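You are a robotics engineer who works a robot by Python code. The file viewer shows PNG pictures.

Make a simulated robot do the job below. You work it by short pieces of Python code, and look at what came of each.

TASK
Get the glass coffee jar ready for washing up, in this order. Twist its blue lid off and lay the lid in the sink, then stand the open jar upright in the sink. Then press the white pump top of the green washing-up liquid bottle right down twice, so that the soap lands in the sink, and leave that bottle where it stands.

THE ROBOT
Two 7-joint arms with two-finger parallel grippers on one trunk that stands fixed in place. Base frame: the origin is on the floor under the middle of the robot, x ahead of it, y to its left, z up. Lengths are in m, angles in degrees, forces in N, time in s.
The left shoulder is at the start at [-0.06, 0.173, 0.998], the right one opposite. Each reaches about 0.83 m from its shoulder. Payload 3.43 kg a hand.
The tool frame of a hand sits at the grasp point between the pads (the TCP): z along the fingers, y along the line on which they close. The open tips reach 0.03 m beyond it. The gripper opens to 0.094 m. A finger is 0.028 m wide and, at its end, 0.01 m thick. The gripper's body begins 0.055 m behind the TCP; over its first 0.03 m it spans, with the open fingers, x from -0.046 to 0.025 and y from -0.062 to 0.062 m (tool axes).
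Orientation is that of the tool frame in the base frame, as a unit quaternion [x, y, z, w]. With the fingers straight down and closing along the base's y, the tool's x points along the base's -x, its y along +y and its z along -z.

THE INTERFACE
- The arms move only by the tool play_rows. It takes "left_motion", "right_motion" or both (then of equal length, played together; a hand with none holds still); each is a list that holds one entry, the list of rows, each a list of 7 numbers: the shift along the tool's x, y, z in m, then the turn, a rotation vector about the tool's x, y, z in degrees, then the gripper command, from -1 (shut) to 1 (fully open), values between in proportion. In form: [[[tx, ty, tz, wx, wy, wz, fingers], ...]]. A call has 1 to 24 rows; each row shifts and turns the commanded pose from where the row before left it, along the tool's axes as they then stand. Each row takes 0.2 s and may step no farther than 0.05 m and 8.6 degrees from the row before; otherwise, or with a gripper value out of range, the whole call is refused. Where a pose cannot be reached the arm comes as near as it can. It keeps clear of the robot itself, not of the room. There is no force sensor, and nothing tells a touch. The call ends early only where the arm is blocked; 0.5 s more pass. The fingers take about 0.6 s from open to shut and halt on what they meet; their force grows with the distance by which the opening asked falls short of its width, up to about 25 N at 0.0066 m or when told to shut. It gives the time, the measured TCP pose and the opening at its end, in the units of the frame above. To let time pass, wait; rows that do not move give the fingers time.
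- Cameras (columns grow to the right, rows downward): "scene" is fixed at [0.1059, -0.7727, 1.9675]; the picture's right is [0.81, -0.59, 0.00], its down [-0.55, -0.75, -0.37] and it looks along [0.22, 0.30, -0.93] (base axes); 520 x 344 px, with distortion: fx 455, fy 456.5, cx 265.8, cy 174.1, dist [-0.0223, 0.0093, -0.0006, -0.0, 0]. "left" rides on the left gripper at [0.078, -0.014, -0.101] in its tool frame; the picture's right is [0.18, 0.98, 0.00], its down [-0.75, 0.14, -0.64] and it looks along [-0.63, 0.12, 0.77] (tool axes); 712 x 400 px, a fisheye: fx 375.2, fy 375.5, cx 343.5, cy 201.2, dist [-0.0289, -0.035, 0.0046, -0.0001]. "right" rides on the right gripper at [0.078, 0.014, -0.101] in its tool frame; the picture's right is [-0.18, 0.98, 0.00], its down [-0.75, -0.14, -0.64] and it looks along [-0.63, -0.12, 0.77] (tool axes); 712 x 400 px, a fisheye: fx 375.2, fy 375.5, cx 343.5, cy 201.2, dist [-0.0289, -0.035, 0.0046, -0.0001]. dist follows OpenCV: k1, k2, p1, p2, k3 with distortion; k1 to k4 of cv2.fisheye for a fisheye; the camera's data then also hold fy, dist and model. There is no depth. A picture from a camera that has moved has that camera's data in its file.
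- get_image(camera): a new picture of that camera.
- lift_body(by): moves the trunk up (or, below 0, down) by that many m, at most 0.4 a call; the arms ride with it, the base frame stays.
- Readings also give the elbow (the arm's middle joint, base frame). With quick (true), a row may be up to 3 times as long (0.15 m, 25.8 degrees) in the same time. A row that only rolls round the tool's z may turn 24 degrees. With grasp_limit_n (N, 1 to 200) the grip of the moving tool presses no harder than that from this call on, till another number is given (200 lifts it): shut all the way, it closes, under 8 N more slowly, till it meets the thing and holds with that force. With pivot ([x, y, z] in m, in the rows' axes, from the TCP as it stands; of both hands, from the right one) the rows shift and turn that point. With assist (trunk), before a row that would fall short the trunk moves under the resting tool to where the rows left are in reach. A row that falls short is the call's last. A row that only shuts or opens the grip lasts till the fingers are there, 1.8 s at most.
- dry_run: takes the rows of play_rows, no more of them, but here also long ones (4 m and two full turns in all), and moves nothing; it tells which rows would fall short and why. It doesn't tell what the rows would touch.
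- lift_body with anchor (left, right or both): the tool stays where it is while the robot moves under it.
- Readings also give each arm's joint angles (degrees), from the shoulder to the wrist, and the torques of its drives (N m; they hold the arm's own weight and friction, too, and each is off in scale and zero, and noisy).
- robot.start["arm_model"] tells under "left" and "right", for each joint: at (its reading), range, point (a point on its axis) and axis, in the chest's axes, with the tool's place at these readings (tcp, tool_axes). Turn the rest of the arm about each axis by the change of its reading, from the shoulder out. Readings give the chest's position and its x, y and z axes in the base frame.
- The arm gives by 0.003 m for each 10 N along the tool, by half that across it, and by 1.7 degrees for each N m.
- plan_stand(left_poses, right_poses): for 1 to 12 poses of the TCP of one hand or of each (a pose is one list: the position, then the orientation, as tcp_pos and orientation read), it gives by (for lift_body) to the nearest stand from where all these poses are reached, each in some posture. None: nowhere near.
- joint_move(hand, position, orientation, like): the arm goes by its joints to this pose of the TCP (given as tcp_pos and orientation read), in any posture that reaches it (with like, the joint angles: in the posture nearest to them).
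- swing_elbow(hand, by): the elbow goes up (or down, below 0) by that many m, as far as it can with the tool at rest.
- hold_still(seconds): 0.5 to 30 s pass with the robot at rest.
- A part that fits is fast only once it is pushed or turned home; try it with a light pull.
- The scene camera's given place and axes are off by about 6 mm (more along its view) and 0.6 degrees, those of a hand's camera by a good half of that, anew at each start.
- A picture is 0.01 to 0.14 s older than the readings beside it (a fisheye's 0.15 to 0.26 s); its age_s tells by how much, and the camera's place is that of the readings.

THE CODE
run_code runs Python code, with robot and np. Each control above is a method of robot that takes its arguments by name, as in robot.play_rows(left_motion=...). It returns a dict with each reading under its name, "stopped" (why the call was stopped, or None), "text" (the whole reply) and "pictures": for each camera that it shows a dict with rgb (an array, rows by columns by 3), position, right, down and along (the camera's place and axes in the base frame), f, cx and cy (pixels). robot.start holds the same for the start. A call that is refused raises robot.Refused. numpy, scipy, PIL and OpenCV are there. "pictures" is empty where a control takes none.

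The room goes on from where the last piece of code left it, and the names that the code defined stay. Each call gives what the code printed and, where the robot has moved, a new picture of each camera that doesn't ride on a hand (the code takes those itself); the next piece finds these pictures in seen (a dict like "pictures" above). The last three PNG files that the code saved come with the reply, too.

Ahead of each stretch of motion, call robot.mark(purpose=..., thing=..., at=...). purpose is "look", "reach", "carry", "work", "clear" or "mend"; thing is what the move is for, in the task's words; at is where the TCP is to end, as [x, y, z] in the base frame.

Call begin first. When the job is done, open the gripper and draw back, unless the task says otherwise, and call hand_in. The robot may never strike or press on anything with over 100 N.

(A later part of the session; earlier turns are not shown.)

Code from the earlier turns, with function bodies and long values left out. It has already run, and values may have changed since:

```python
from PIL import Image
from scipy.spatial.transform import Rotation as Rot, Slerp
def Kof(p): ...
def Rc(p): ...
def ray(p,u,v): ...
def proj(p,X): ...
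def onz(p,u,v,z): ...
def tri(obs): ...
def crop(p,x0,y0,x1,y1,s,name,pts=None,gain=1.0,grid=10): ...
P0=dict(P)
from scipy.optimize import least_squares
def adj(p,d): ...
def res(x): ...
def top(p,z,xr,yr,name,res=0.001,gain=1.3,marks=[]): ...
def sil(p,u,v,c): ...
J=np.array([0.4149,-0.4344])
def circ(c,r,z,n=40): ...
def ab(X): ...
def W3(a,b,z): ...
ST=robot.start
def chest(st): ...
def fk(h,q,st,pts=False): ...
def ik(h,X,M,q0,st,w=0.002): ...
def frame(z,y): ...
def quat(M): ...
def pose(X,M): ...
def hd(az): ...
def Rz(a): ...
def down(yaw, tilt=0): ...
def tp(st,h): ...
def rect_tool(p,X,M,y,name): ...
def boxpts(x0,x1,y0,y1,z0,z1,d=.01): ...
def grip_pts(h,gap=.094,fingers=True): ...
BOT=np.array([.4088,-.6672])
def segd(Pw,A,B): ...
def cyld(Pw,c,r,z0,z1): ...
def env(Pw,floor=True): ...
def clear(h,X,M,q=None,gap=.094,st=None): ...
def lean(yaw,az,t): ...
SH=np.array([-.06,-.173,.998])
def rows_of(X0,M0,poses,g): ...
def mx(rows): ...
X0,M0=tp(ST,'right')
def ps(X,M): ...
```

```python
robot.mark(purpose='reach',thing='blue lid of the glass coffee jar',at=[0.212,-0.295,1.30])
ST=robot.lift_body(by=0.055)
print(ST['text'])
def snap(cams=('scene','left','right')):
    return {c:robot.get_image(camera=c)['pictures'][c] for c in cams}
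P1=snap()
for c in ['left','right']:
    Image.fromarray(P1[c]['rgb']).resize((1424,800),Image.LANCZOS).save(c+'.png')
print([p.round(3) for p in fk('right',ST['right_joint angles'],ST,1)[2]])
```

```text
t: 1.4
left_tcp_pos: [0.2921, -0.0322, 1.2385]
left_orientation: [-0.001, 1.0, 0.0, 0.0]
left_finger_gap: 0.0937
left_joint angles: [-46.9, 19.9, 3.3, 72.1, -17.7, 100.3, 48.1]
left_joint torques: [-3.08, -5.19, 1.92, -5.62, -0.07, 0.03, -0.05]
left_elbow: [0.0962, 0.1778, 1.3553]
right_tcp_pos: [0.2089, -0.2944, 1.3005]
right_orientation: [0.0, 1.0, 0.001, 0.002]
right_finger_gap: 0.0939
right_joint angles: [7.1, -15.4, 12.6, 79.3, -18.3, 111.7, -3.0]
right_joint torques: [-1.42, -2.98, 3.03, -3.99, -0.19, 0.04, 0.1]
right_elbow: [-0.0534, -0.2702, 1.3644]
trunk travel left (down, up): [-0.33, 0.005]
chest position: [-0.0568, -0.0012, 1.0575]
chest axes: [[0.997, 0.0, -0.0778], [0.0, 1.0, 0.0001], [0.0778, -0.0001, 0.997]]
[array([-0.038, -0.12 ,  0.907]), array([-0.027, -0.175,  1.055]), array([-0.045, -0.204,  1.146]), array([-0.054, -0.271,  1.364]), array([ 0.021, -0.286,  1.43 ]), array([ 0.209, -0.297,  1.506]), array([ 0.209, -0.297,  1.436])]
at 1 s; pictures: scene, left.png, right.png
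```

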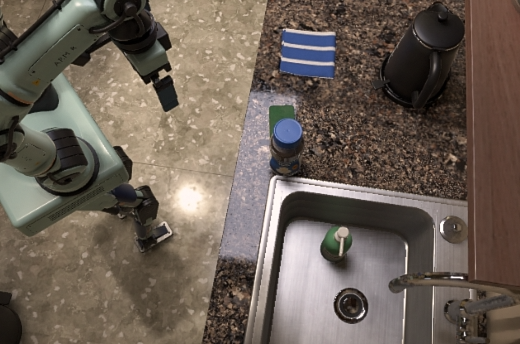

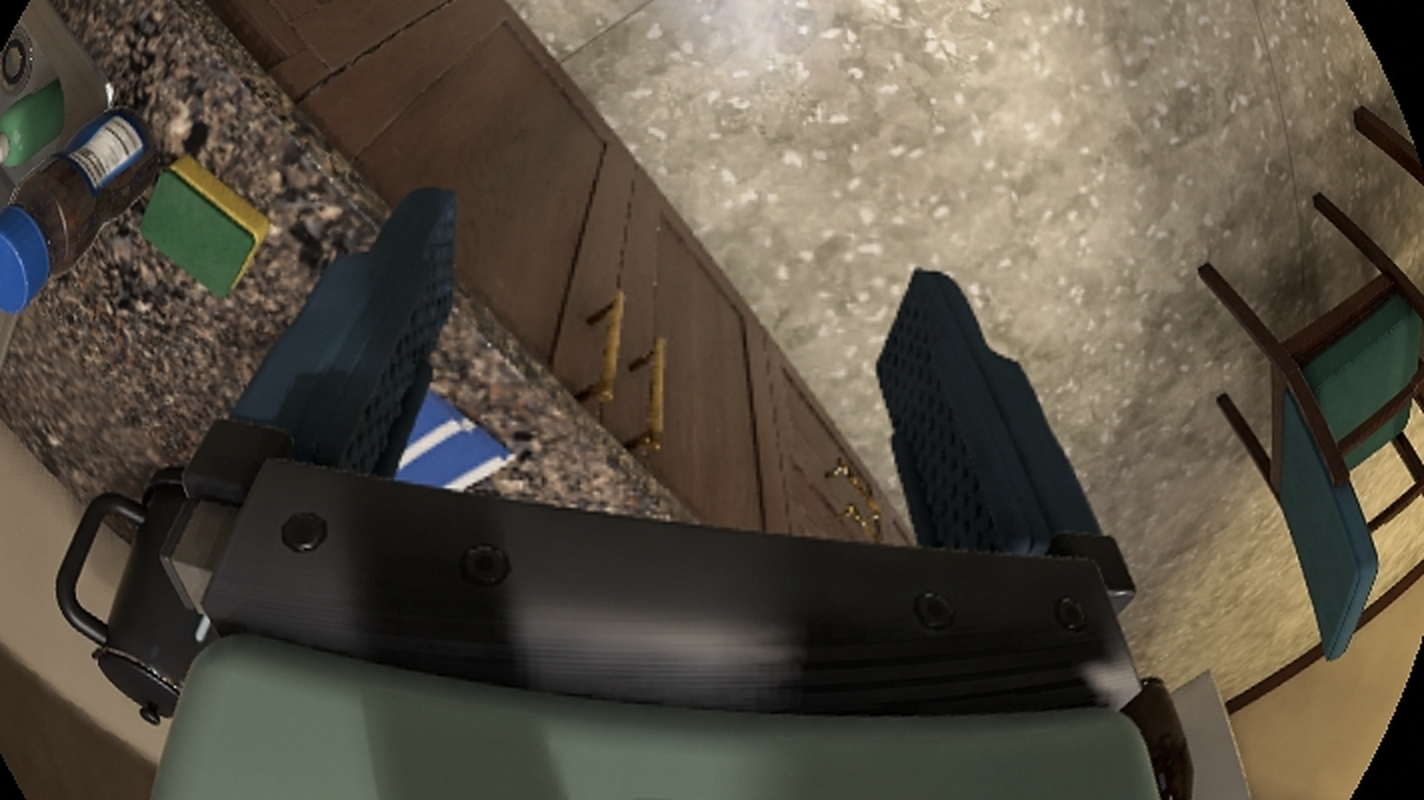

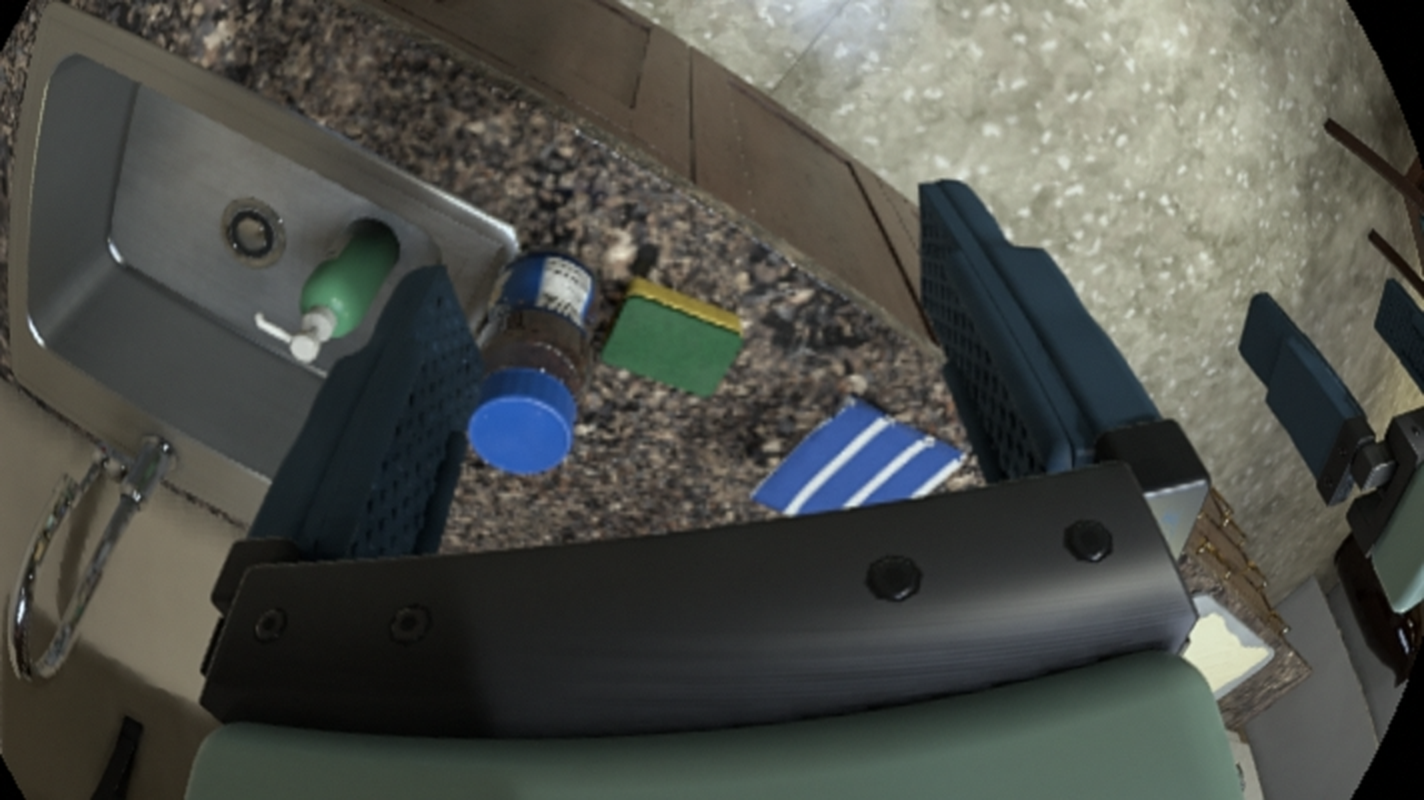

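```python
SH=fk('right',ST['right_joint angles'],ST,1)[2][1]
def ease(n,r=3):
    v=np.ones(n)
    for i in range(r): v[i]=min(v[i],(i+1)/(r+1));v[-1-i]=min(v[-1-i],(i+1)/(r+1))
    return np.cumsum(v)/v.sum()
def bez(C,s):
    C=[np.array(c,float) for c in C]
    while len(C)>1: C=[a*(1-s)+b*s for a,b in zip(C[:-1],C[1:])]
    return C[0]
def slerp(M0,M1,s): return M0@Rot.from_rotvec(Rot.from_matrix(M0.T@M1).as_rotvec()*s).as_matrix()
def follow(h,poses,st,gap=.094,show=True):
    q=np.array(st[h+'_joint angles']);Q=[]
    for i,(X,M) in enumerate(poses):
        q,e,an=ik(h,X,M,q,st,w=.01);Q.append(q)
        if show: print(i,X.round(3),q.round(0),round(e,1),round(an,1),clear(h,X,M,q,gap,st))
    return Q
XL0,ML0=tp(ST,'left');XR0,MR0=tp(ST,'right')
AZL=-50;ML=down(AZL,87)@Rz(180);XLg=np.r_[J,.972];XLp=XLg-.085*ML[:,2]
print(np.degrees(Rot.from_matrix(ML0.T@ML).as_rotvec()),np.degrees(Rot.from_matrix(ML0.T@ML).magnitude()))
ss=ease(24,2)
pl=[(bez([XL0,XL0+[0,-.05,-.12],XLp-.14*ML[:,2]+[0,0,.03],XLp],s),slerp(ML0,ML,s)) for s in ss]
Y0=-180
XRp=np.r_[J,1.125]
pr=[(bez([XR0,XR0+[.12,-.10,-.02],XRp+[-.01,.005,.07],XRp],s),slerp(MR0,down(0),s)@Rz(-Y0*s)) for s in ss]
rl=rows_of(XL0,ML0,pl,1);rr=rows_of(XR0,MR0,pr,1);print(mx(rl),mx(rr))
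QL=follow('left',pl,ST);QR=follow('right',pr,ST)
from scipy.spatial import cKDTree
def handgap(pl,pr): return [round(float(cKDTree(grip_pts('left')@a[1].T+a[0]).query(grip_pts('right')@b[1].T+b[0])[0].min()),3) for a,b in zip(pl,pr)]
print(handgap(pl,pr))
print(robot.dry_run(left_motion=[rl],right_motion=[rr])['text'])
```

```text
[ 94.4995  44.1809 -99.5816] 144.21720806757284
(np.float64(0.0217), np.float64(6.56)) (np.float64(0.0203), np.float64(8.18))
0 [ 0.292 -0.035  1.233] [-46.  19.   3.  74. -16.  99.  49.] 0.0 0.0 {'counter': 0.355, 'floor': 0.461, 'bottle': 0.634, 'tap': 0.721, 'arm': 0.265}
1 [ 0.292 -0.04   1.222] [-45.  19.   3.  76. -13.  95.  52.] 0.0 0.0 {'counter': 0.345, 'floor': 0.448, 'bottle': 0.624, 'tap': 0.716, 'arm': 0.265}
2 [ 0.292 -0.049  1.206] [-44.  18.   2.  80.  -9.  89.  55.] 0.0 0.0 {'counter': 0.33, 'floor': 0.427, 'bottle': 0.609, 'tap': 0.705, 'arm': 0.265}
3 [ 0.291 -0.059  1.19 ] [-43.  17.   2.  85.  -5.  83.  58.] 0.0 0.0 {'counter': 0.314, 'floor': 0.408, 'bottle': 0.594, 'tap': 0.692, 'arm': 0.265}
4 [ 0.291 -0.071  1.175] [-41.  16.   1.  89.  -1.  77.  61.] 0.0 0.0 {'counter': 0.299, 'floor': 0.389, 'bottle': 0.578, 'tap': 0.677, 'arm': 0.265}
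5 [ 0.29  -0.084  1.16 ] [-40.  16.   1.  93.   3.  70.  63.] 0.0 0.0 {'counter': 0.283, 'floor': 0.371, 'bottle': 0.561, 'tap': 0.663, 'arm': 0.265}
6 [ 0.29  -0.098  1.145] [-39.  16.   1.  97.   7.  63.  65.] 0.0 0.0 {'counter': 0.267, 'floor': 0.353, 'bottle': 0.544, 'tap': 0.648, 'arm': 0.265}
7 [ 0.29  -0.113  1.13 ] [-38.  16.   1. 101.  12.  56.  65.] 0.0 0.0 {'counter': 0.251, 'floor': 0.337, 'bottle': 0.526, 'tap': 0.633, 'arm': 0.265}
8 [ 0.29  -0.129  1.116] [-37.  17.   2. 104.  17.  49.  65.] 0.0 0.0 {'counter': 0.234, 'floor': 0.322, 'bottle': 0.509, 'tap': 0.618, 'arm': 0.265}
9 [ 0.29  -0.145  1.102] [-36.  18.   3. 108.  23.  42.  64.] 0.0 0.0 {'counter': 0.218, 'floor': 0.307, 'bottle': 0.491, 'tap': 0.603, 'arm': 0.265}
10 [ 0.291 -0.162  1.089] [-34.  20.   6. 111.  30.  34.  62.] 0.0 0.0 {'counter': 0.202, 'floor': 0.294, 'bottle': 0.474, 'tap': 0.589, 'arm': 0.265}
11 [ 0.293 -0.179  1.076] [-30.  22.  10. 114.  39.  27.  57.] 0.0 0.0 {'counter': 0.186, 'floor': 0.282, 'bottle': 0.456, 'tap': 0.575, 'arm': 0.265}
12 [ 0.294 -0.197  1.064] [-24.  26.  19. 116.  50.  18.  49.] 0.0 0.0 {'counter': 0.169, 'floor': 0.271, 'bottle': 0.439, 'tap': 0.561, 'arm': 0.265}
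13 [ 0.297 -0.215  1.053] [-10.  33.  37. 117.  56.   6.  43.] 0.0 0.0 {'counter': 0.153, 'floor': 0.261, 'bottle': 0.422, 'tap': 0.547, 'arm': 0.265}
14 [ 0.3   -0.233  1.041] [  1.  45.  53. 118.  48.  -9.  47.] 0.0 0.0 {'counter': 0.138, 'floor': 0.252, 'bottle': 0.406, 'tap': 0.535, 'arm': 0.265}
15 [ 0.304 -0.252  1.031] [  4.  56.  60. 118.  40. -20.  52.] 0.0 0.0 {'counter': 0.123, 'floor': 0.244, 'bottle': 0.389, 'tap': 0.522, 'arm': 0.265}
16 [ 0.309 -0.27   1.021] [  5.  65.  64. 118.  32. -29.  57.] 0.0 0.0 {'counter': 0.103, 'floor': 0.238, 'bottle': 0.367, 'tap': 0.51, 'arm': 0.252}
17 [ 0.315 -0.287  1.012] [  4.  73.  66. 116.  24. -36.  61.] 0.0 0.0 {'counter': 0.084, 'floor': 0.232, 'bottle': 0.343, 'tap': 0.488, 'arm': 0.233}
18 [ 0.322 -0.305  1.003] [  3.  81.  67. 114.  17. -42.  65.] 0.0 0.0 {'counter': 0.068, 'floor': 0.228, 'bottle': 0.318, 'tap': 0.466, 'arm': 0.214}
19 [ 0.329 -0.322  0.995] [  2.  88.  68. 111.  10. -47.  69.] 0.0 0.0 {'counter': 0.057, 'floor': 0.217, 'bottle': 0.294, 'tap': 0.444, 'arm': 0.195}
20 [ 0.338 -0.339  0.988] [ -0.  94.  70. 107.   4. -51.  73.] 0.0 0.0 {'counter': 0.053, 'floor': 0.207, 'bottle': 0.27, 'tap': 0.423, 'arm': 0.176}
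21 [ 0.349 -0.354  0.982] [ -2.  99.  71. 102.  -2. -54.  77.] 0.0 0.0 {'counter': 0.052, 'floor': 0.199, 'bottle': 0.247, 'tap': 0.404, 'arm': 0.156}
22 [ 0.356 -0.364  0.978] [ -4. 103.  72.  98.  -6. -55.  80.] 0.0 0.0 {'counter': 0.048, 'floor': 0.194, 'bottle': 0.233, 'tap': 0.392, 'arm': 0.142}
23 [ 0.36  -0.369  0.976] [ -5. 104.  73.  96.  -8. -56.  81.] 0.0 0.0 {'counter': 0.041, 'floor': 0.192, 'bottle': 0.226, 'tap': 0.386, 'arm': 0.135}
0 [ 0.214 -0.299  1.3  ] [  8. -15.  13.  79. -18. 111.  -1.] 0.0 0.0 {'counter': 0.367, 'floor': 0.529, 'bottle': 0.489, 'tap': 0.488, 'arm': 0.265}
1 [ 0.225 -0.308  1.297] [  9. -13.  12.  77. -19. 111.   3.] 0.0 0.0 {'counter': 0.363, 'floor': 0.527, 'bottle': 0.48, 'tap': 0.477, 'arm': 0.265}
2 [ 0.241 -0.32   1.293] [ 11. -10.  12.  74. -19. 110.   9.] 0.0 0.0 {'counter': 0.357, 'floor': 0.523, 'bottle': 0.467, 'tap': 0.463, 'arm': 0.265}
3 [ 0.255 -0.332  1.289] [ 12.  -7.  11.  72. -20. 110.  16.] 0.0 0.0 {'counter': 0.351, 'floor': 0.519, 'bottle': 0.455, 'tap': 0.45, 'arm': 0.265}
4 [ 0.27  -0.343  1.284] [ 13.  -5.  11.  69. -20. 109.  22.] 0.0 0.0 {'counter': 0.345, 'floor': 0.513, 'bottle': 0.443, 'tap': 0.44, 'arm': 0.265}
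5 [ 0.284 -0.353  1.278] [ 14.  -2.  10.  67. -20. 108.  29.] 0.0 0.0 {'counter': 0.339, 'floor': 0.507, 'bottle': 0.433, 'tap': 0.431, 'arm': 0.265}
6 [ 0.297 -0.362  1.271] [ 14.   0.  10.  64. -21. 108.  36.] 0.0 0.0 {'counter': 0.332, 'floor': 0.501, 'bottle': 0.423, 'tap': 0.424, 'arm': 0.265}
7 [ 0.309 -0.371  1.264] [ 15.   3.   9.  62. -21. 107.  43.] 0.0 0.0 {'counter': 0.325, 'floor': 0.494, 'bottle': 0.414, 'tap': 0.412, 'arm': 0.265}
8 [ 0.321 -0.379  1.257] [ 15.   5.   8.  60. -21. 107.  50.] 0.0 0.0 {'counter': 0.317, 'floor': 0.486, 'bottle': 0.405, 'tap': 0.402, 'arm': 0.265}
9 [ 0.333 -0.387  1.249] [ 15.   7.   7.  58. -21. 106.  57.] 0.0 0.0 {'counter': 0.309, 'floor': 0.478, 'bottle': 0.396, 'tap': 0.393, 'arm': 0.265}
10 [ 0.343 -0.394  1.24 ] [ 15.   9.   6.  56. -21. 105.  65.] 0.0 0.0 {'counter': 0.301, 'floor': 0.47, 'bottle': 0.381, 'tap': 0.386, 'arm': 0.265}
11 [ 0.353 -0.4    1.232] [ 15.  11.   5.  55. -20. 105.  72.] 0.0 0.0 {'counter': 0.292, 'floor': 0.461, 'bottle': 0.366, 'tap': 0.377, 'arm': 0.265}
12 [ 0.362 -0.406  1.222] [ 15.  13.   4.  53. -20. 104.  80.] 0.0 0.0 {'counter': 0.283, 'floor': 0.452, 'bottle': 0.35, 'tap': 0.367, 'arm': 0.265}
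13 [ 0.371 -0.411  1.213] [ 15.  15.   3.  52. -20. 103.  87.] 0.0 0.0 {'counter': 0.274, 'floor': 0.443, 'bottle': 0.335, 'tap': 0.359, 'arm': 0.265}
14 [ 0.379 -0.415  1.204] [ 15.  17.   2.  51. -19. 102.  95.] 0.0 0.0 {'counter': 0.265, 'floor': 0.434, 'bottle': 0.321, 'tap': 0.352, 'arm': 0.265}
15 [ 0.386 -0.419  1.194] [ 15.  18.   1.  51. -19. 101. 102.] 0.0 0.0 {'counter': 0.255, 'floor': 0.424, 'bottle': 0.307, 'tap': 0.346, 'arm': 0.265}
16 [ 0.392 -0.423  1.184] [ 15.  19.  -0.  51. -18.  99. 110.] 0.0 0.0 {'counter': 0.245, 'floor': 0.414, 'bottle': 0.293, 'tap': 0.337, 'arm': 0.265}
17 [ 0.398 -0.426  1.174] [ 15.  20.  -2.  51. -17.  98. 118.] 0.0 0.0 {'counter': 0.235, 'floor': 0.404, 'bottle': 0.281, 'tap': 0.33, 'arm': 0.265}
18 [ 0.403 -0.428  1.164] [ 15.  21.  -3.  51. -17.  97. 125.] 0.0 0.0 {'counter': 0.225, 'floor': 0.394, 'bottle': 0.27, 'tap': 0.324, 'arm': 0.265}
19 [ 0.407 -0.431  1.154] [ 15.  22.  -4.  52. -16.  95. 133.] 0.0 0.0 {'counter': 0.215, 'floor': 0.384, 'bottle': 0.259, 'tap': 0.318, 'arm': 0.265}
20 [ 0.411 -0.432  1.144] [ 14.  22.  -5.  53. -15.  94. 141.] 0.0 0.0 {'counter': 0.205, 'floor': 0.374, 'bottle': 0.25, 'tap': 0.313, 'arm': 0.265}
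21 [ 0.413 -0.434  1.135] [ 14.  23.  -7.  54. -15.  92. 149.] 0.0 0.0 {'counter': 0.196, 'floor': 0.365, 'bottle': 0.241, 'tap': 0.311, 'arm': 0.265}
22 [ 0.414 -0.434  1.128] [ 14.  23.  -7.  55. -14.  91. 155.] 0.0 0.0 {'counter': 0.189, 'floor': 0.358, 'bottle': 0.237, 'tap': 0.31, 'arm': 0.265}
23 [ 0.415 -0.434  1.125] [ 14.  23.  -8.  56. -14.  90. 157.] 0.0 0.0 {'counter': 0.186, 'floor': 0.355, 'bottle': 0.235, 'tap': 0.31, 'arm': 0.265}
[0.147, 0.152, 0.157, 0.161, 0.166, 0.167, 0.166, 0.169, 0.175, 0.176, 0.179, 0.184, 0.179, 0.167, 0.156, 0.146, 0.137, 0.129, 0.123, 0.118, 0.114, 0.111, 0.108, 0.107]
every row is in reach
at 1 s; pictures: scene
```

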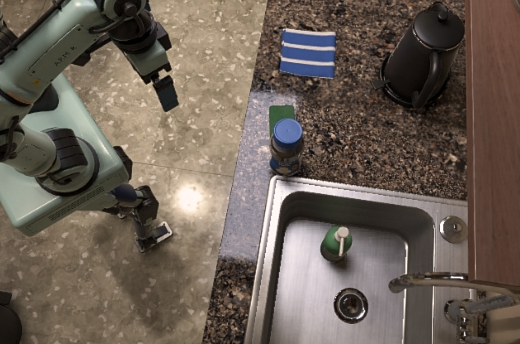

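```python
Y0=-186
pr=[(bez([XR0,XR0+[.12,-.10,-.02],XRp+[-.01,.005,.07],XRp],s),slerp(MR0,down(0),s)@Rz(-Y0*s)) for s in ss]
rr=rows_of(XR0,MR0,pr,1);print(mx(rr))
d=robot.dry_run(left_motion=[rl],right_motion=[rr])['text'];print(d)
assert 'every row' in d
robot.mark(purpose='reach',thing='glass coffee jar and its blue lid',at=list(map(float,XRp)))
ST=robot.play_rows(left_motion=[rl],right_motion=[rr]);print(ST['text'])
CL=pl[-1];CR=pr[-1]
import time
def look(names=('left','right')):
    time.sleep(.3);Pn=snap()
    for c in names: Image.fromarray(Pn[c]['rgb']).resize((Pn[c]['rgb'].shape[1]*2,Pn[c]['rgb'].shape[0]*2),Image.LANCZOS).save(c+'.png')
    return Pn
P2=look()
```

```text
(np.float64(0.0203), np.float64(8.45))
every row is in reach
t: 6.8
left_tcp_pos: [0.3629, -0.3699, 0.9773]
left_orientation: [0.658, -0.306, 0.624, 0.292]
left_finger_gap: 0.0937
left_joint angles: [-4.9, 106.0, 73.9, 95.8, -8.8, -55.1, 79.8]
left_joint torques: [-4.92, -8.66, 8.26, 2.01, -1.06, 0.34, -0.04]
left_elbow: [0.274, 0.0839, 0.9629]
right_tcp_pos: [0.4166, -0.4354, 1.1241]
right_orientation: [0.999, -0.05, -0.002, -0.001]
right_finger_gap: 0.0939
right_joint angles: [13.0, 23.2, -9.8, 55.4, -13.0, 90.2, 162.1]
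right_joint torques: [-3.62, -15.07, 1.55, -5.28, -0.11, 0.01, 0.04]
right_elbow: [0.1508, -0.3081, 1.2949]
left joints allow a turn about the tool's z of: [320.0, -110.0]
right joints allow a turn about the tool's z of: [10.0, -350.0]
trunk travel left (down, up): [-0.33, 0.005]
chest position: [-0.0523, 0.0008, 1.0597]
chest axes: [[0.9971, 0.0, -0.0761], [0.0, 1.0, 0.0], [0.0761, 0.0, 0.9971]]
at 7 s; pictures: scene, left.png, right.png
```

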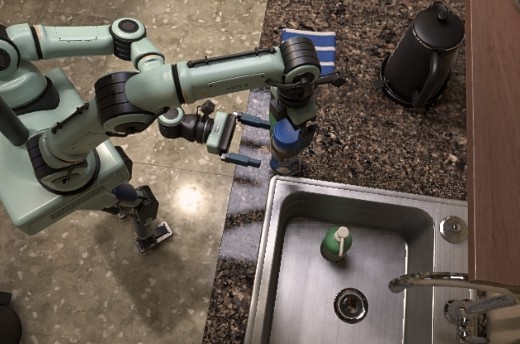

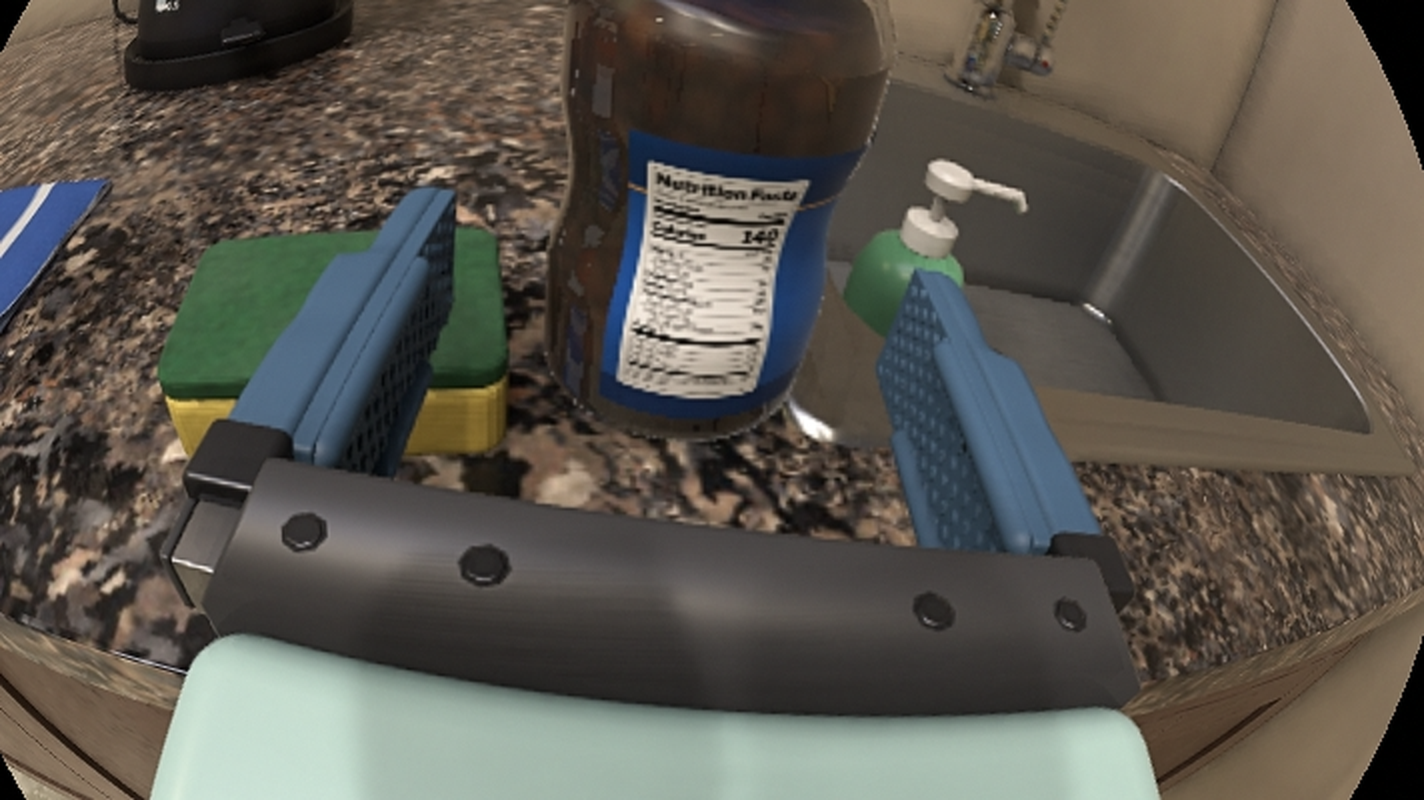

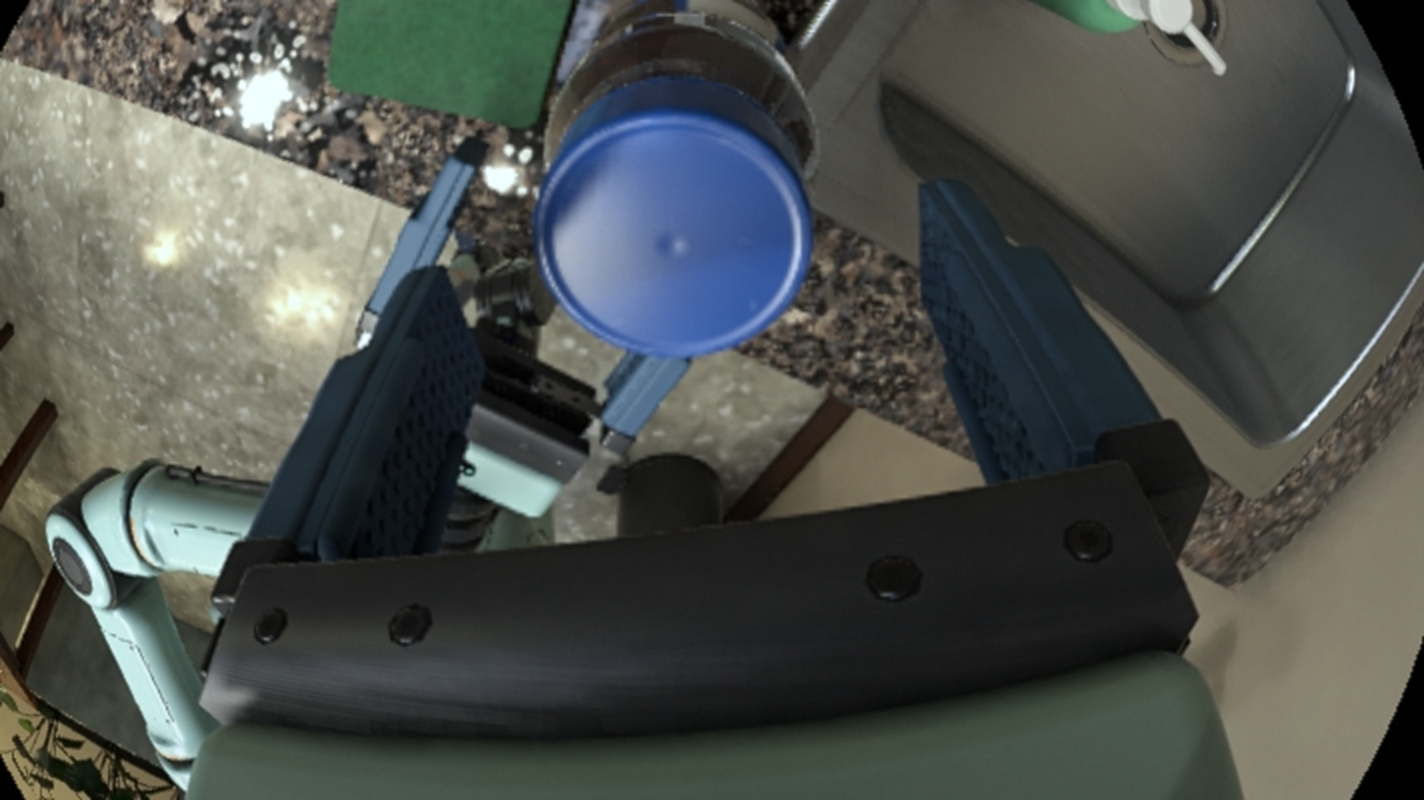

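```python
r=robot.get_image(camera='right');print(r['text']);print(CL[0],CR[0])
crop(P2['right'],250,0,430,190,6,'a.png',gain=1.3)
crop(P2['right'],510,0,640,50,9,'b.png',gain=1.2)
crop(P2['left'],250,0,530,230,5,'c.png',gain=1.3)
```

```text
taken
[ 0.3603 -0.3694  0.9764] [ 0.4149 -0.4344  1.125 ]
at 7 s; pictures: a.png, b.png, c.png
```

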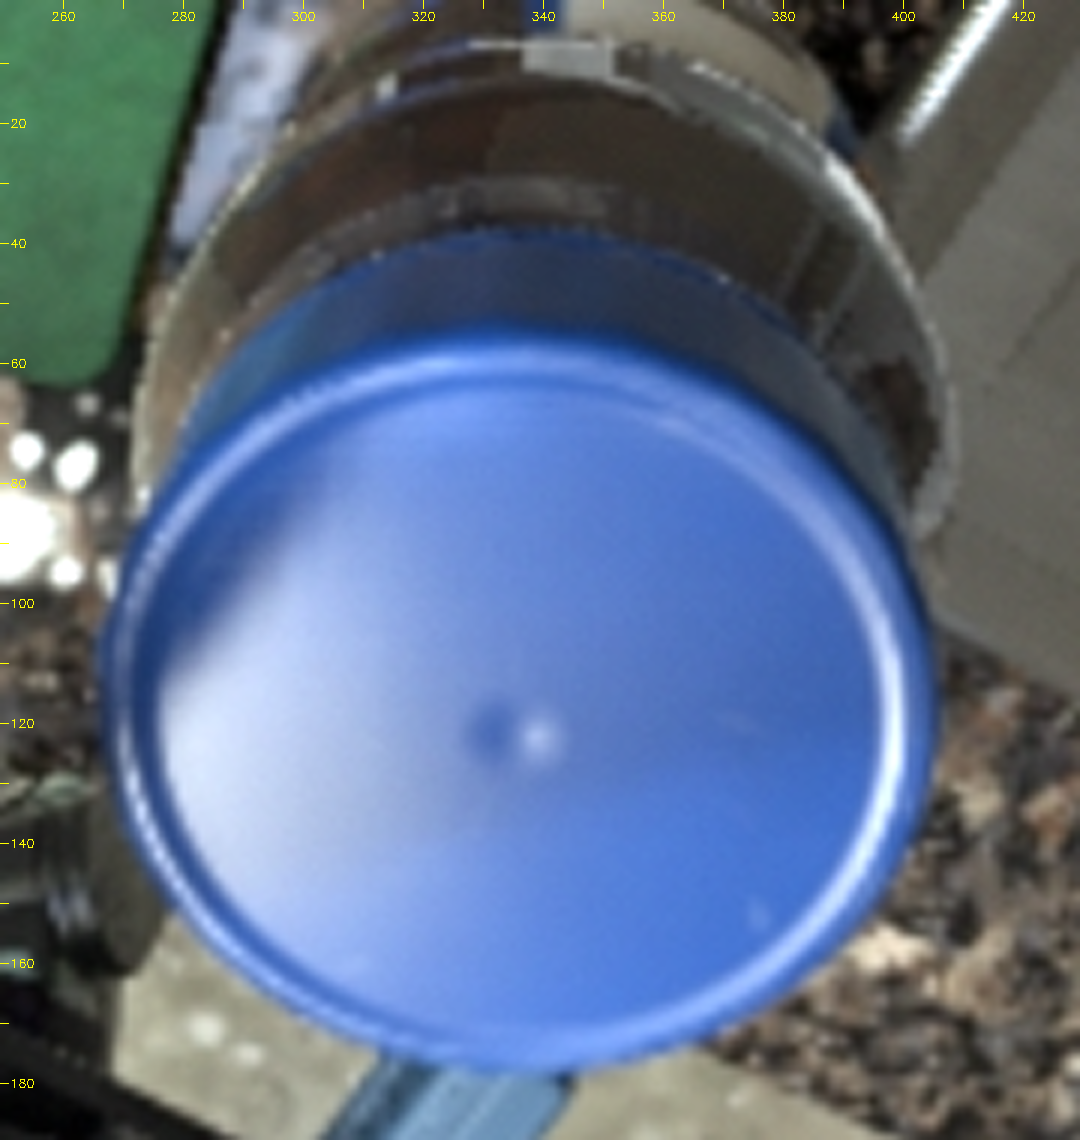

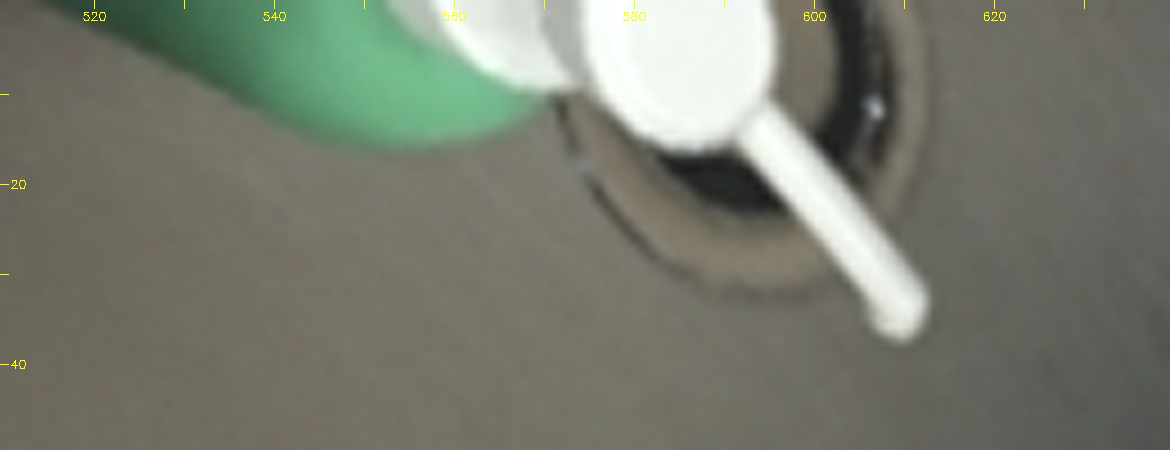

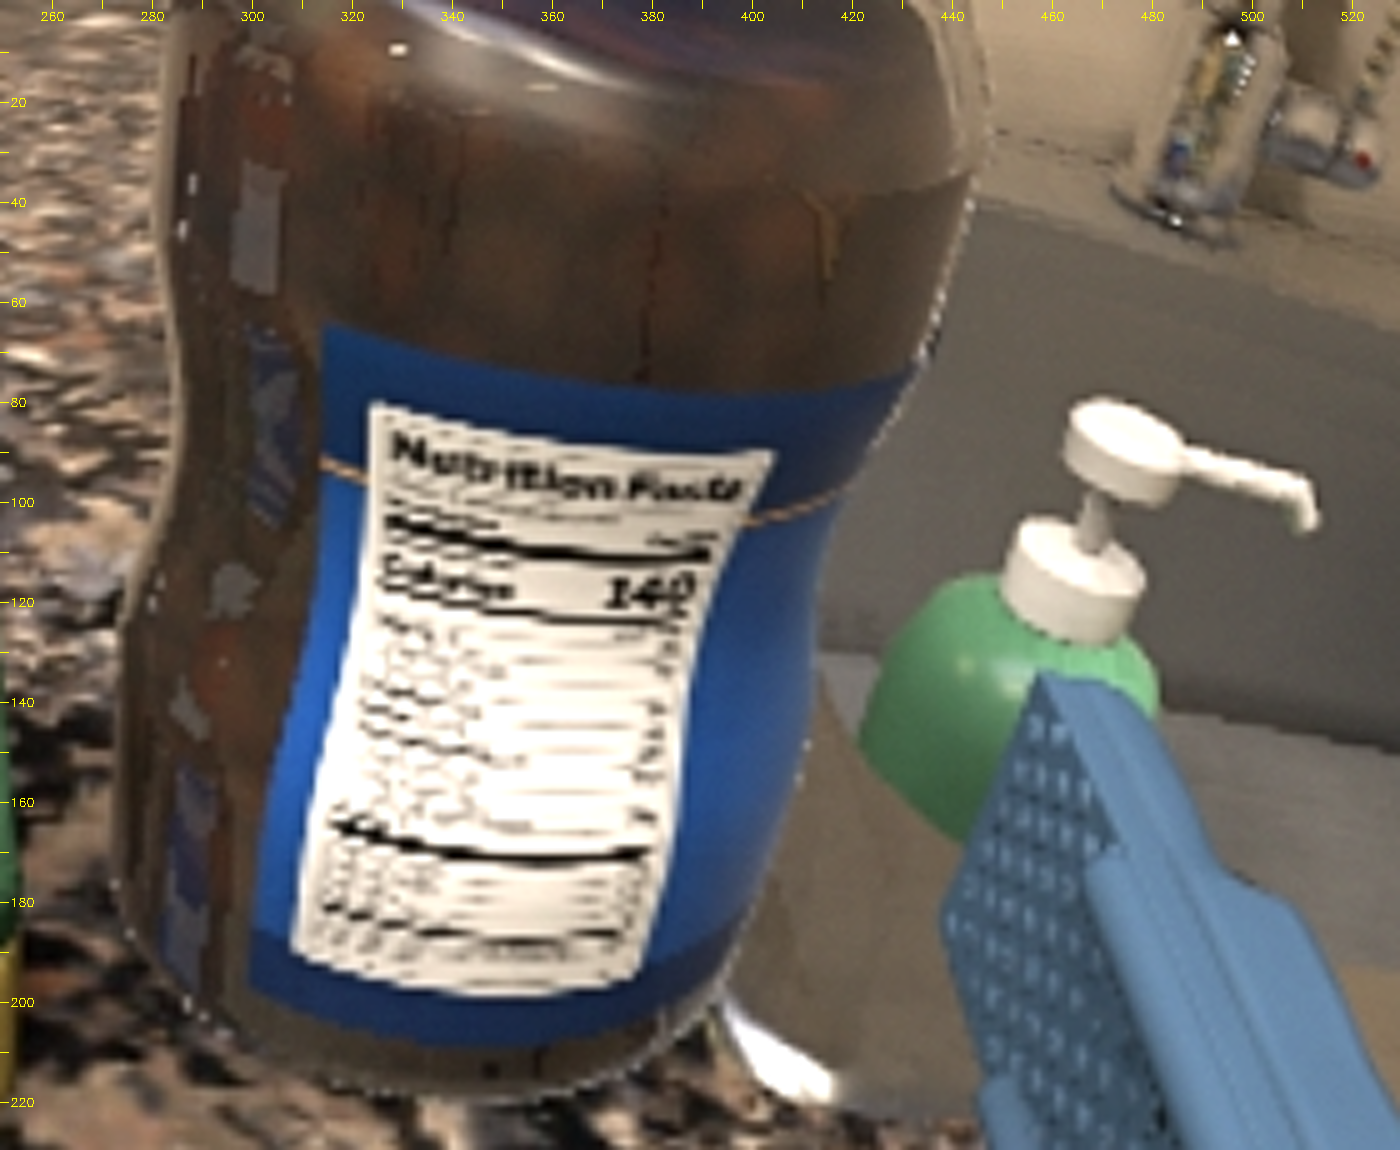

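```python
crop(P1['right'],95,85,305,245,6,'a.png',gain=1.3)
crop(P1['left'],0,10,140,165,7,'b.png',gain=1.4)
crop(P0['scene'],315,215,385,330,9,'c.png',gain=1.0)
```

```text
at 7 s; pictures: a.png, b.png, c.png
```

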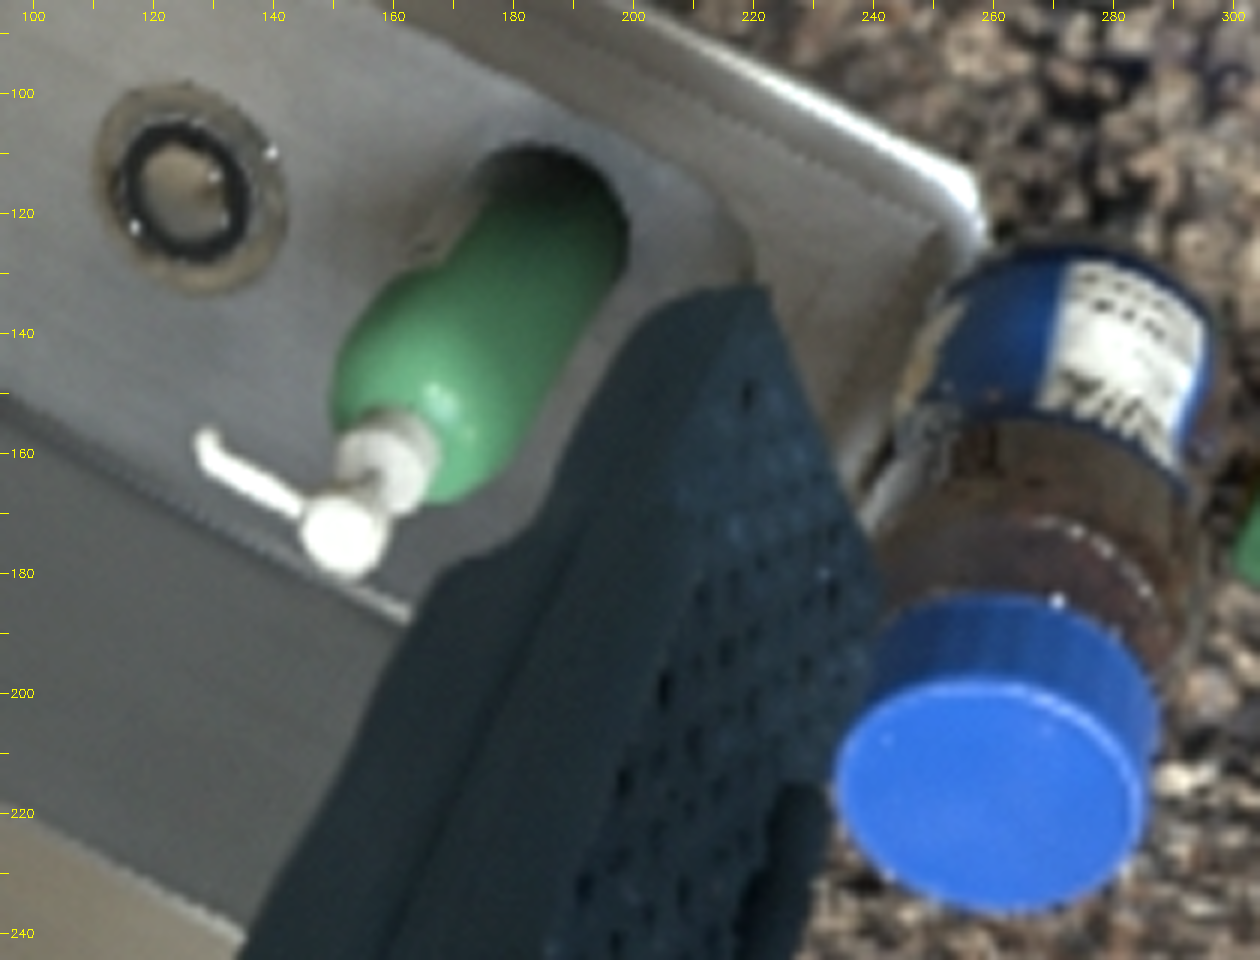

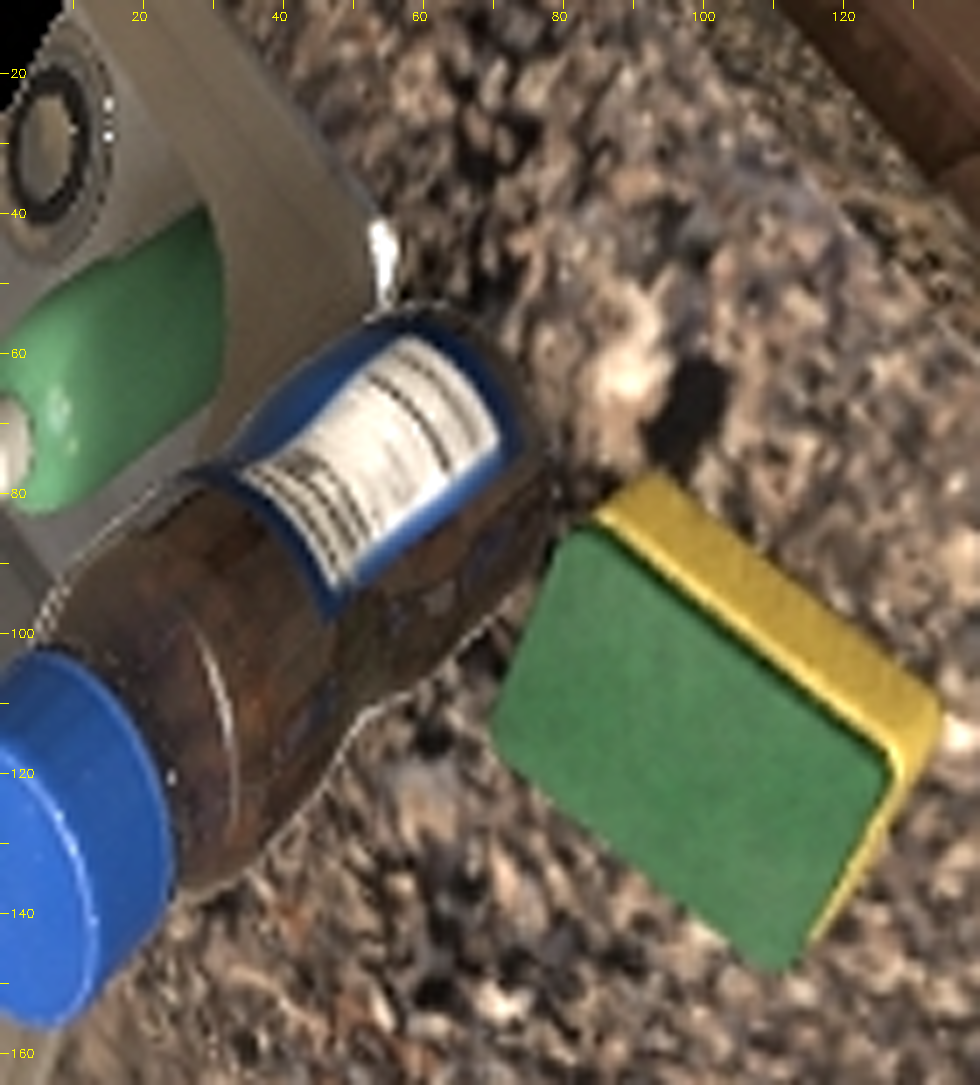

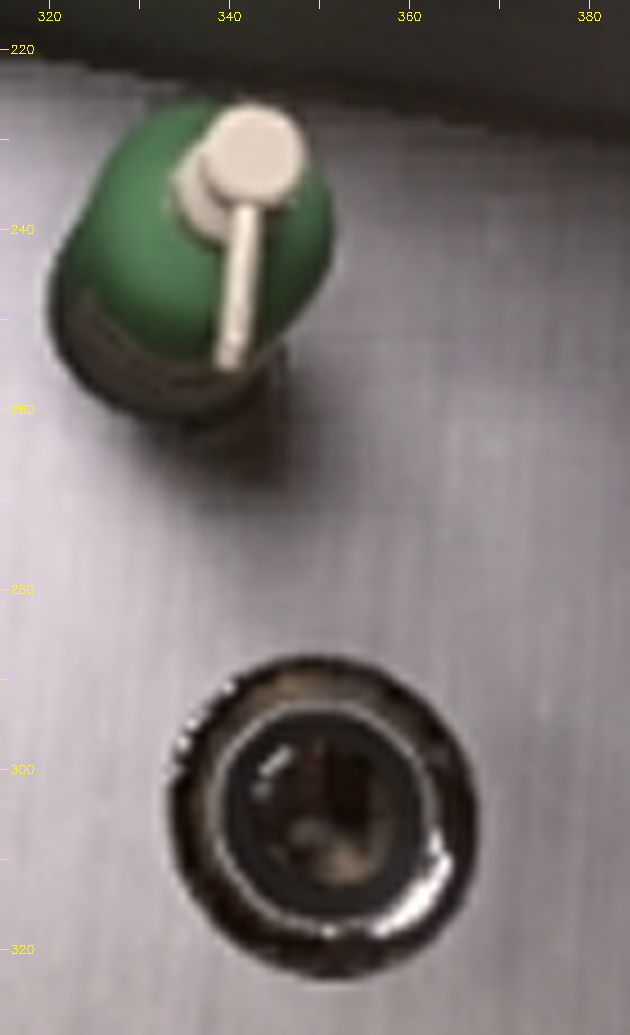

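```python
def adjc(p,d):
    q=dict(p);M=Rc(p)@Rot.from_rotvec(d[3:]).as_matrix()
    q['position']=np.array(p['position'])+Rc(p)@d[:3];q['right'],q['down'],q['along']=M.T;return q
IM={'S0':P0['scene'],'L0':P0['left'],'R0':P0['right'],'L1':P1['left'],'R1':P1['right'],'L2':P2['left'],'R2':P2['right']}
OB={'lid':[('S0',287.3,130.3),('R0',253.8,251.2),('R1',259.5,217),('R2',335.7,122.2)],
'pump':[('S0',342.8,231.5),('R0',141,194.5),('R1',151.5,174.5),('L2',474.5,86.5),('R2',585.5,3.5)],
'noz':[('S0',340,254),('R0',117.3,180),('R1',129.3,160.5),('L2',510,97.5),('R2',610,33)],
'drain':[('S0',350.3,305.3),('R0',115.8,128.7),('R1',126,116.2)],
's1':[('S0',269,105.5),('R0',374.5,191.5),('L0',111,141),('L1',127.5,119.5),('R2',164,45)],
's2':[('S0',293,105.3),('R0',355,222.5),('L0',96,172.5),('L1',111,149.5)],
's3':[('R0',298,202),('L0',51.5,137),('L1',69,115)],
's4':[('R0',313,170),('L0',63,103.5),('L1',81.5,84),('R2',267.5,64)],
'spot':[('R0',321.5,149),('L0',79,86),('L1',98,69)],
'lab1':[('L2',323.5,80),('L1',47.5,93.5),('L0',26,115.5),('R0',287.5,190)],
'lab2':[('L2',405,90),('L1',34.5,76.5),('L0',12,99.3),('R0',262,178.5),('R1',267.7,151)],
'lab3':[('L2',308,189.5),('L1',71.5,71.5),('L0',51.5,90.5)],
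'lab4':[('L2',376.5,195),('L1',58,57.5),('L0',37.5,75),('R0',266.5,150),('R1',272.5,128)]}
def ba():
    global CAL,PT
    names=list(OB);ims=list(IM)
    X0=np.array([tri([(IM[c],u,v) for c,u,v in OB[n]])[0] for n in names])
    def unpack(x):
        cal={c:x[6*i:6*i+6] for i,c in enumerate('SLR')};per=x[18:18+6*len(ims)].reshape(-1,6)
        return cal,per,{k:adjc(IM[k],cal[k[0]]+per[i]) for i,k in enumerate(ims)},x[18+6*len(ims):].reshape(-1,3)
    def res(x):
        cal,per,C,X=unpack(x);r=[]
        for n,Xi in zip(names,X):
            for c,u,v in OB[n]: r+=list((proj(C[c],Xi)[0]-[u,v])/(1.5 if n[0]=='s' else .8))
        for c,s in zip('SLR',[1,.55,.55]): r+=list(cal[c][:3]/(.004*s))+list(cal[c][3:]/(np.radians(.4)*s))
        r+=list((per/np.r_[[.0005]*3,[.001]*3]).ravel())
        return np.array(r)
    so=least_squares(res,np.r_[np.zeros(18+6*len(ims)),X0.ravel()],x_scale=.001)
    CAL,per,C,X=unpack(so.x);PT=dict(zip(names,X))
    sd=np.sqrt(np.diag(np.linalg.inv(so.jac.T@so.jac)))[18+6*len(ims):].reshape(-1,3)
    print('cost',so.cost,CAL)
    for n,s in zip(names,sd): print(n,PT[n],s,[(c,*map(float,(proj(C[c],PT[n])[0]-[u,v]).round(1))) for c,u,v in OB[n]])
    return C
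C=ba()
J=PT['lid'][:2]
print('L2 left',[sil(C['L2'],u,v,J) for u,v in [(283,5),(280.5,40),(283,70),(282.5,95),(273.5,125),(271.5,160),(273,180)]])
print('L2 right',[sil(C['L2'],u,v,J) for u,v in [(447,10),(446,35),(436,70),(420,97),(413,125),(411,150),(402,180)]])
for u,v in [(266.5,112),(405.5,118),(337,178)]: print(np.linalg.norm(onz(C['R2'],u,v,PT['lid'][2]-.001)[:2]-J))
def hit(p,u,v,c,r):
    o,d=ray(p,u,v);e=o[:2]-c;A=d[:2]@d[:2];B=e@d[:2];t=(-B-np.sqrt(B*B-A*(e@e-r*r)))/A;return o+t*d
print('lid bottom',hit(C['R2'],338,37.5,J,.032),hit(C['R1'],262,183.5,J,.032),hit(C['L1'],20,113,J,.032))
print('jar base',[hit(C['L2'],345,220,J,r_) for r_ in (.03,.034,.037)])
```

```text
cost 41.28999233719337 {'S': array([ 0.    ,  0.0011, -0.0004, -0.0037,  0.    , -0.0052]), 'L': array([ 0.0026,  0.0032, -0.0017, -0.0044,  0.0002,  0.0026]), 'R': array([ 0.0006,  0.0011,  0.0005, -0.0051,  0.0048,  0.0004])}
lid [ 0.4136 -0.433   1.0735] [0.0008 0.0007 0.0014] [('S0', -0.3, 0.2), ('R0', -0.8, -0.3), ('R1', 0.7, 0.4), ('R2', -0.1, -0.0)]
pump [ 0.4104 -0.6655  0.9247] [0.0011 0.0018 0.0018] [('S0', -0.1, 0.6), ('R0', -0.4, 0.1), ('R1', 0.5, -0.4), ('L2', 0.6, -0.5), ('R2', -0.5, -0.5)]
noz [ 0.3758 -0.7012  0.9204] [0.0011 0.002  0.0018] [('S0', 0.7, -0.7), ('R0', -0.3, 0.1), ('R1', 0.3, 0.2), ('L2', -0.3, 0.7), ('R2', 0.3, 0.5)]
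drain [ 0.3561 -0.8093  0.7368] [0.0022 0.0032 0.0044] [('S0', -0.0, 0.1), ('R0', -0.1, 0.3), ('R1', 0.1, -0.2)]
s1 [ 0.4639 -0.2953  0.9386] [0.0013 0.0011 0.002 ] [('S0', -1.0, 0.0), ('R0', 0.7, -0.3), ('L0', -1.1, 0.3), ('L1', 0.5, -0.1), ('R2', 0.2, -0.4)]
s2 [ 0.5171 -0.3327  0.9396] [0.0029 0.002  0.0035] [('S0', 0.2, -0.3), ('R0', -0.1, 0.1), ('L0', -0.8, -0.2), ('L1', 0.9, -0.1)]
s3 [ 0.4623 -0.4059  0.9414] [0.0036 0.0034 0.0049] [('R0', -0.0, 0.8), ('L0', -0.7, -1.1), ('L1', 1.0, 0.4)]
s4 [ 0.4126 -0.3725  0.9376] [0.0011 0.0011 0.002 ] [('R0', -0.3, -0.4), ('L0', -1.3, -0.3), ('L1', 1.1, 0.4), ('R2', -0.3, -0.1)]
spot [ 0.401  -0.3593  0.9092] [0.0028 0.0028 0.0049] [('R0', -0.1, 0.5), ('L0', -0.4, -0.3), ('L1', 0.6, -0.1)]
lab1 [ 0.3998 -0.3976  0.9918] [0.0014 0.0013 0.0016] [('L2', 0.2, 0.1), ('L1', 1.0, 0.3), ('L0', -0.6, -0.2), ('R0', 0.1, 0.3)]
lab2 [ 0.3744 -0.4228  0.9928] [0.0011 0.0012 0.0015] [('L2', -0.0, 0.1), ('L1', 0.2, 1.2), ('L0', -0.9, -1.5), ('R0', -0.3, -0.9), ('R1', 0.7, 1.6)]
lab3 [ 0.3936 -0.3923  0.9368] [0.0031 0.0041 0.0048] [('L2', -0.0, 0.1), ('L1', 0.5, 0.7), ('L0', -0.9, -0.5)]
lab4 [ 0.3742 -0.4278  0.9272] [0.0012 0.0015 0.0022] [('L2', 0.0, -0.2), ('L1', 0.5, 0.8), ('L0', -0.3, -0.4), ('R0', 0.1, -1.3), ('R1', -0.1, 0.6)]
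L2 left [(0.0374, 1.0146), (0.0363, 0.996), (0.0331, 0.9792), (0.0318, 0.9644), (0.035, 0.9452), (0.0344, 0.9203), (0.0324, 0.9044)]
L2 right [(0.0391, 1.0296), (0.0421, 1.0175), (0.0428, 0.9986), (0.0394, 0.9814), (0.0406, 0.9647), (0.0441, 0.95), (0.0452, 0.9288)]
0.0322434724187962
0.03230245874915225
0.03293137197908605
lid bottom [ 0.444  -0.4429  1.0426] [ 0.3827 -0.4247  1.0477] [ 0.3958 -0.4064  1.0488]
jar base [array([ 0.3857, -0.4219,  0.9017]), array([ 0.3833, -0.4175,  0.9066]), array([ 0.3816, -0.4144,  0.9101])]
at 7 s; pictures: none, as the robot has not moved
```

```python
for h,k in [('left','L2'),('right','R2')]:
    X,M=tp(ST,h)
    print(h,'cam in tool',M.T@(IM[k]['position']-X),(M.T@Rc(IM[k])).T.round(4))
    tips=np.array([[x,y,.03] for y in(-.047,.047) for x in(.014,.011,-.011,-.014)])@M.T+X
    print(proj(IM[k],tips).round(1).tolist());print(proj(C[k],tips).round(1).tolist())
a=np.hstack([P2['left']['rgb'][80:200,190:240],P2['left']['rgb'][120:240,430:480]])
crop(P2['left'],180,80,500,200,5,'a.png',gain=1.5)
crop(P2['right'],190,80,510,200,5,'b.png',gain=2.0)
```

```text
left cam in tool [ 0.0767 -0.0163 -0.101 ] [[ 0.185   0.9827 -0.0001]
 [-0.7552  0.1421 -0.64  ]
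 [-0.629   0.1186  0.7684]]
[[235.5, 95.6], [235.2, 102.5], [233.5, 149.1], [233.4, 155.0], [465.6, 134.9], [463.1, 140.9], [446.1, 182.0], [443.9, 187.2]]
[[230.0, 87.9], [229.6, 94.7], [228.3, 140.9], [228.2, 146.7], [457.3, 125.5], [455.1, 131.5], [438.8, 172.8], [436.7, 178.1]]
right cam in tool [ 0.0781  0.0158 -0.1011] [[-0.1857  0.9827  0.0003]
 [-0.7514 -0.1418 -0.6443]
 [-0.6331 -0.1199  0.7647]]
[[223.9, 135.1], [226.3, 141.1], [243.3, 181.9], [245.5, 187.1], [453.0, 96.3], [453.4, 103.1], [454.9, 149.3], [455.0, 155.2]]
[[221.0, 131.0], [223.4, 136.9], [240.4, 177.9], [242.6, 183.1], [450.5, 91.8], [450.8, 98.6], [452.4, 145.1], [452.5, 150.9]]
at 7 s; pictures: a.png, b.png
```

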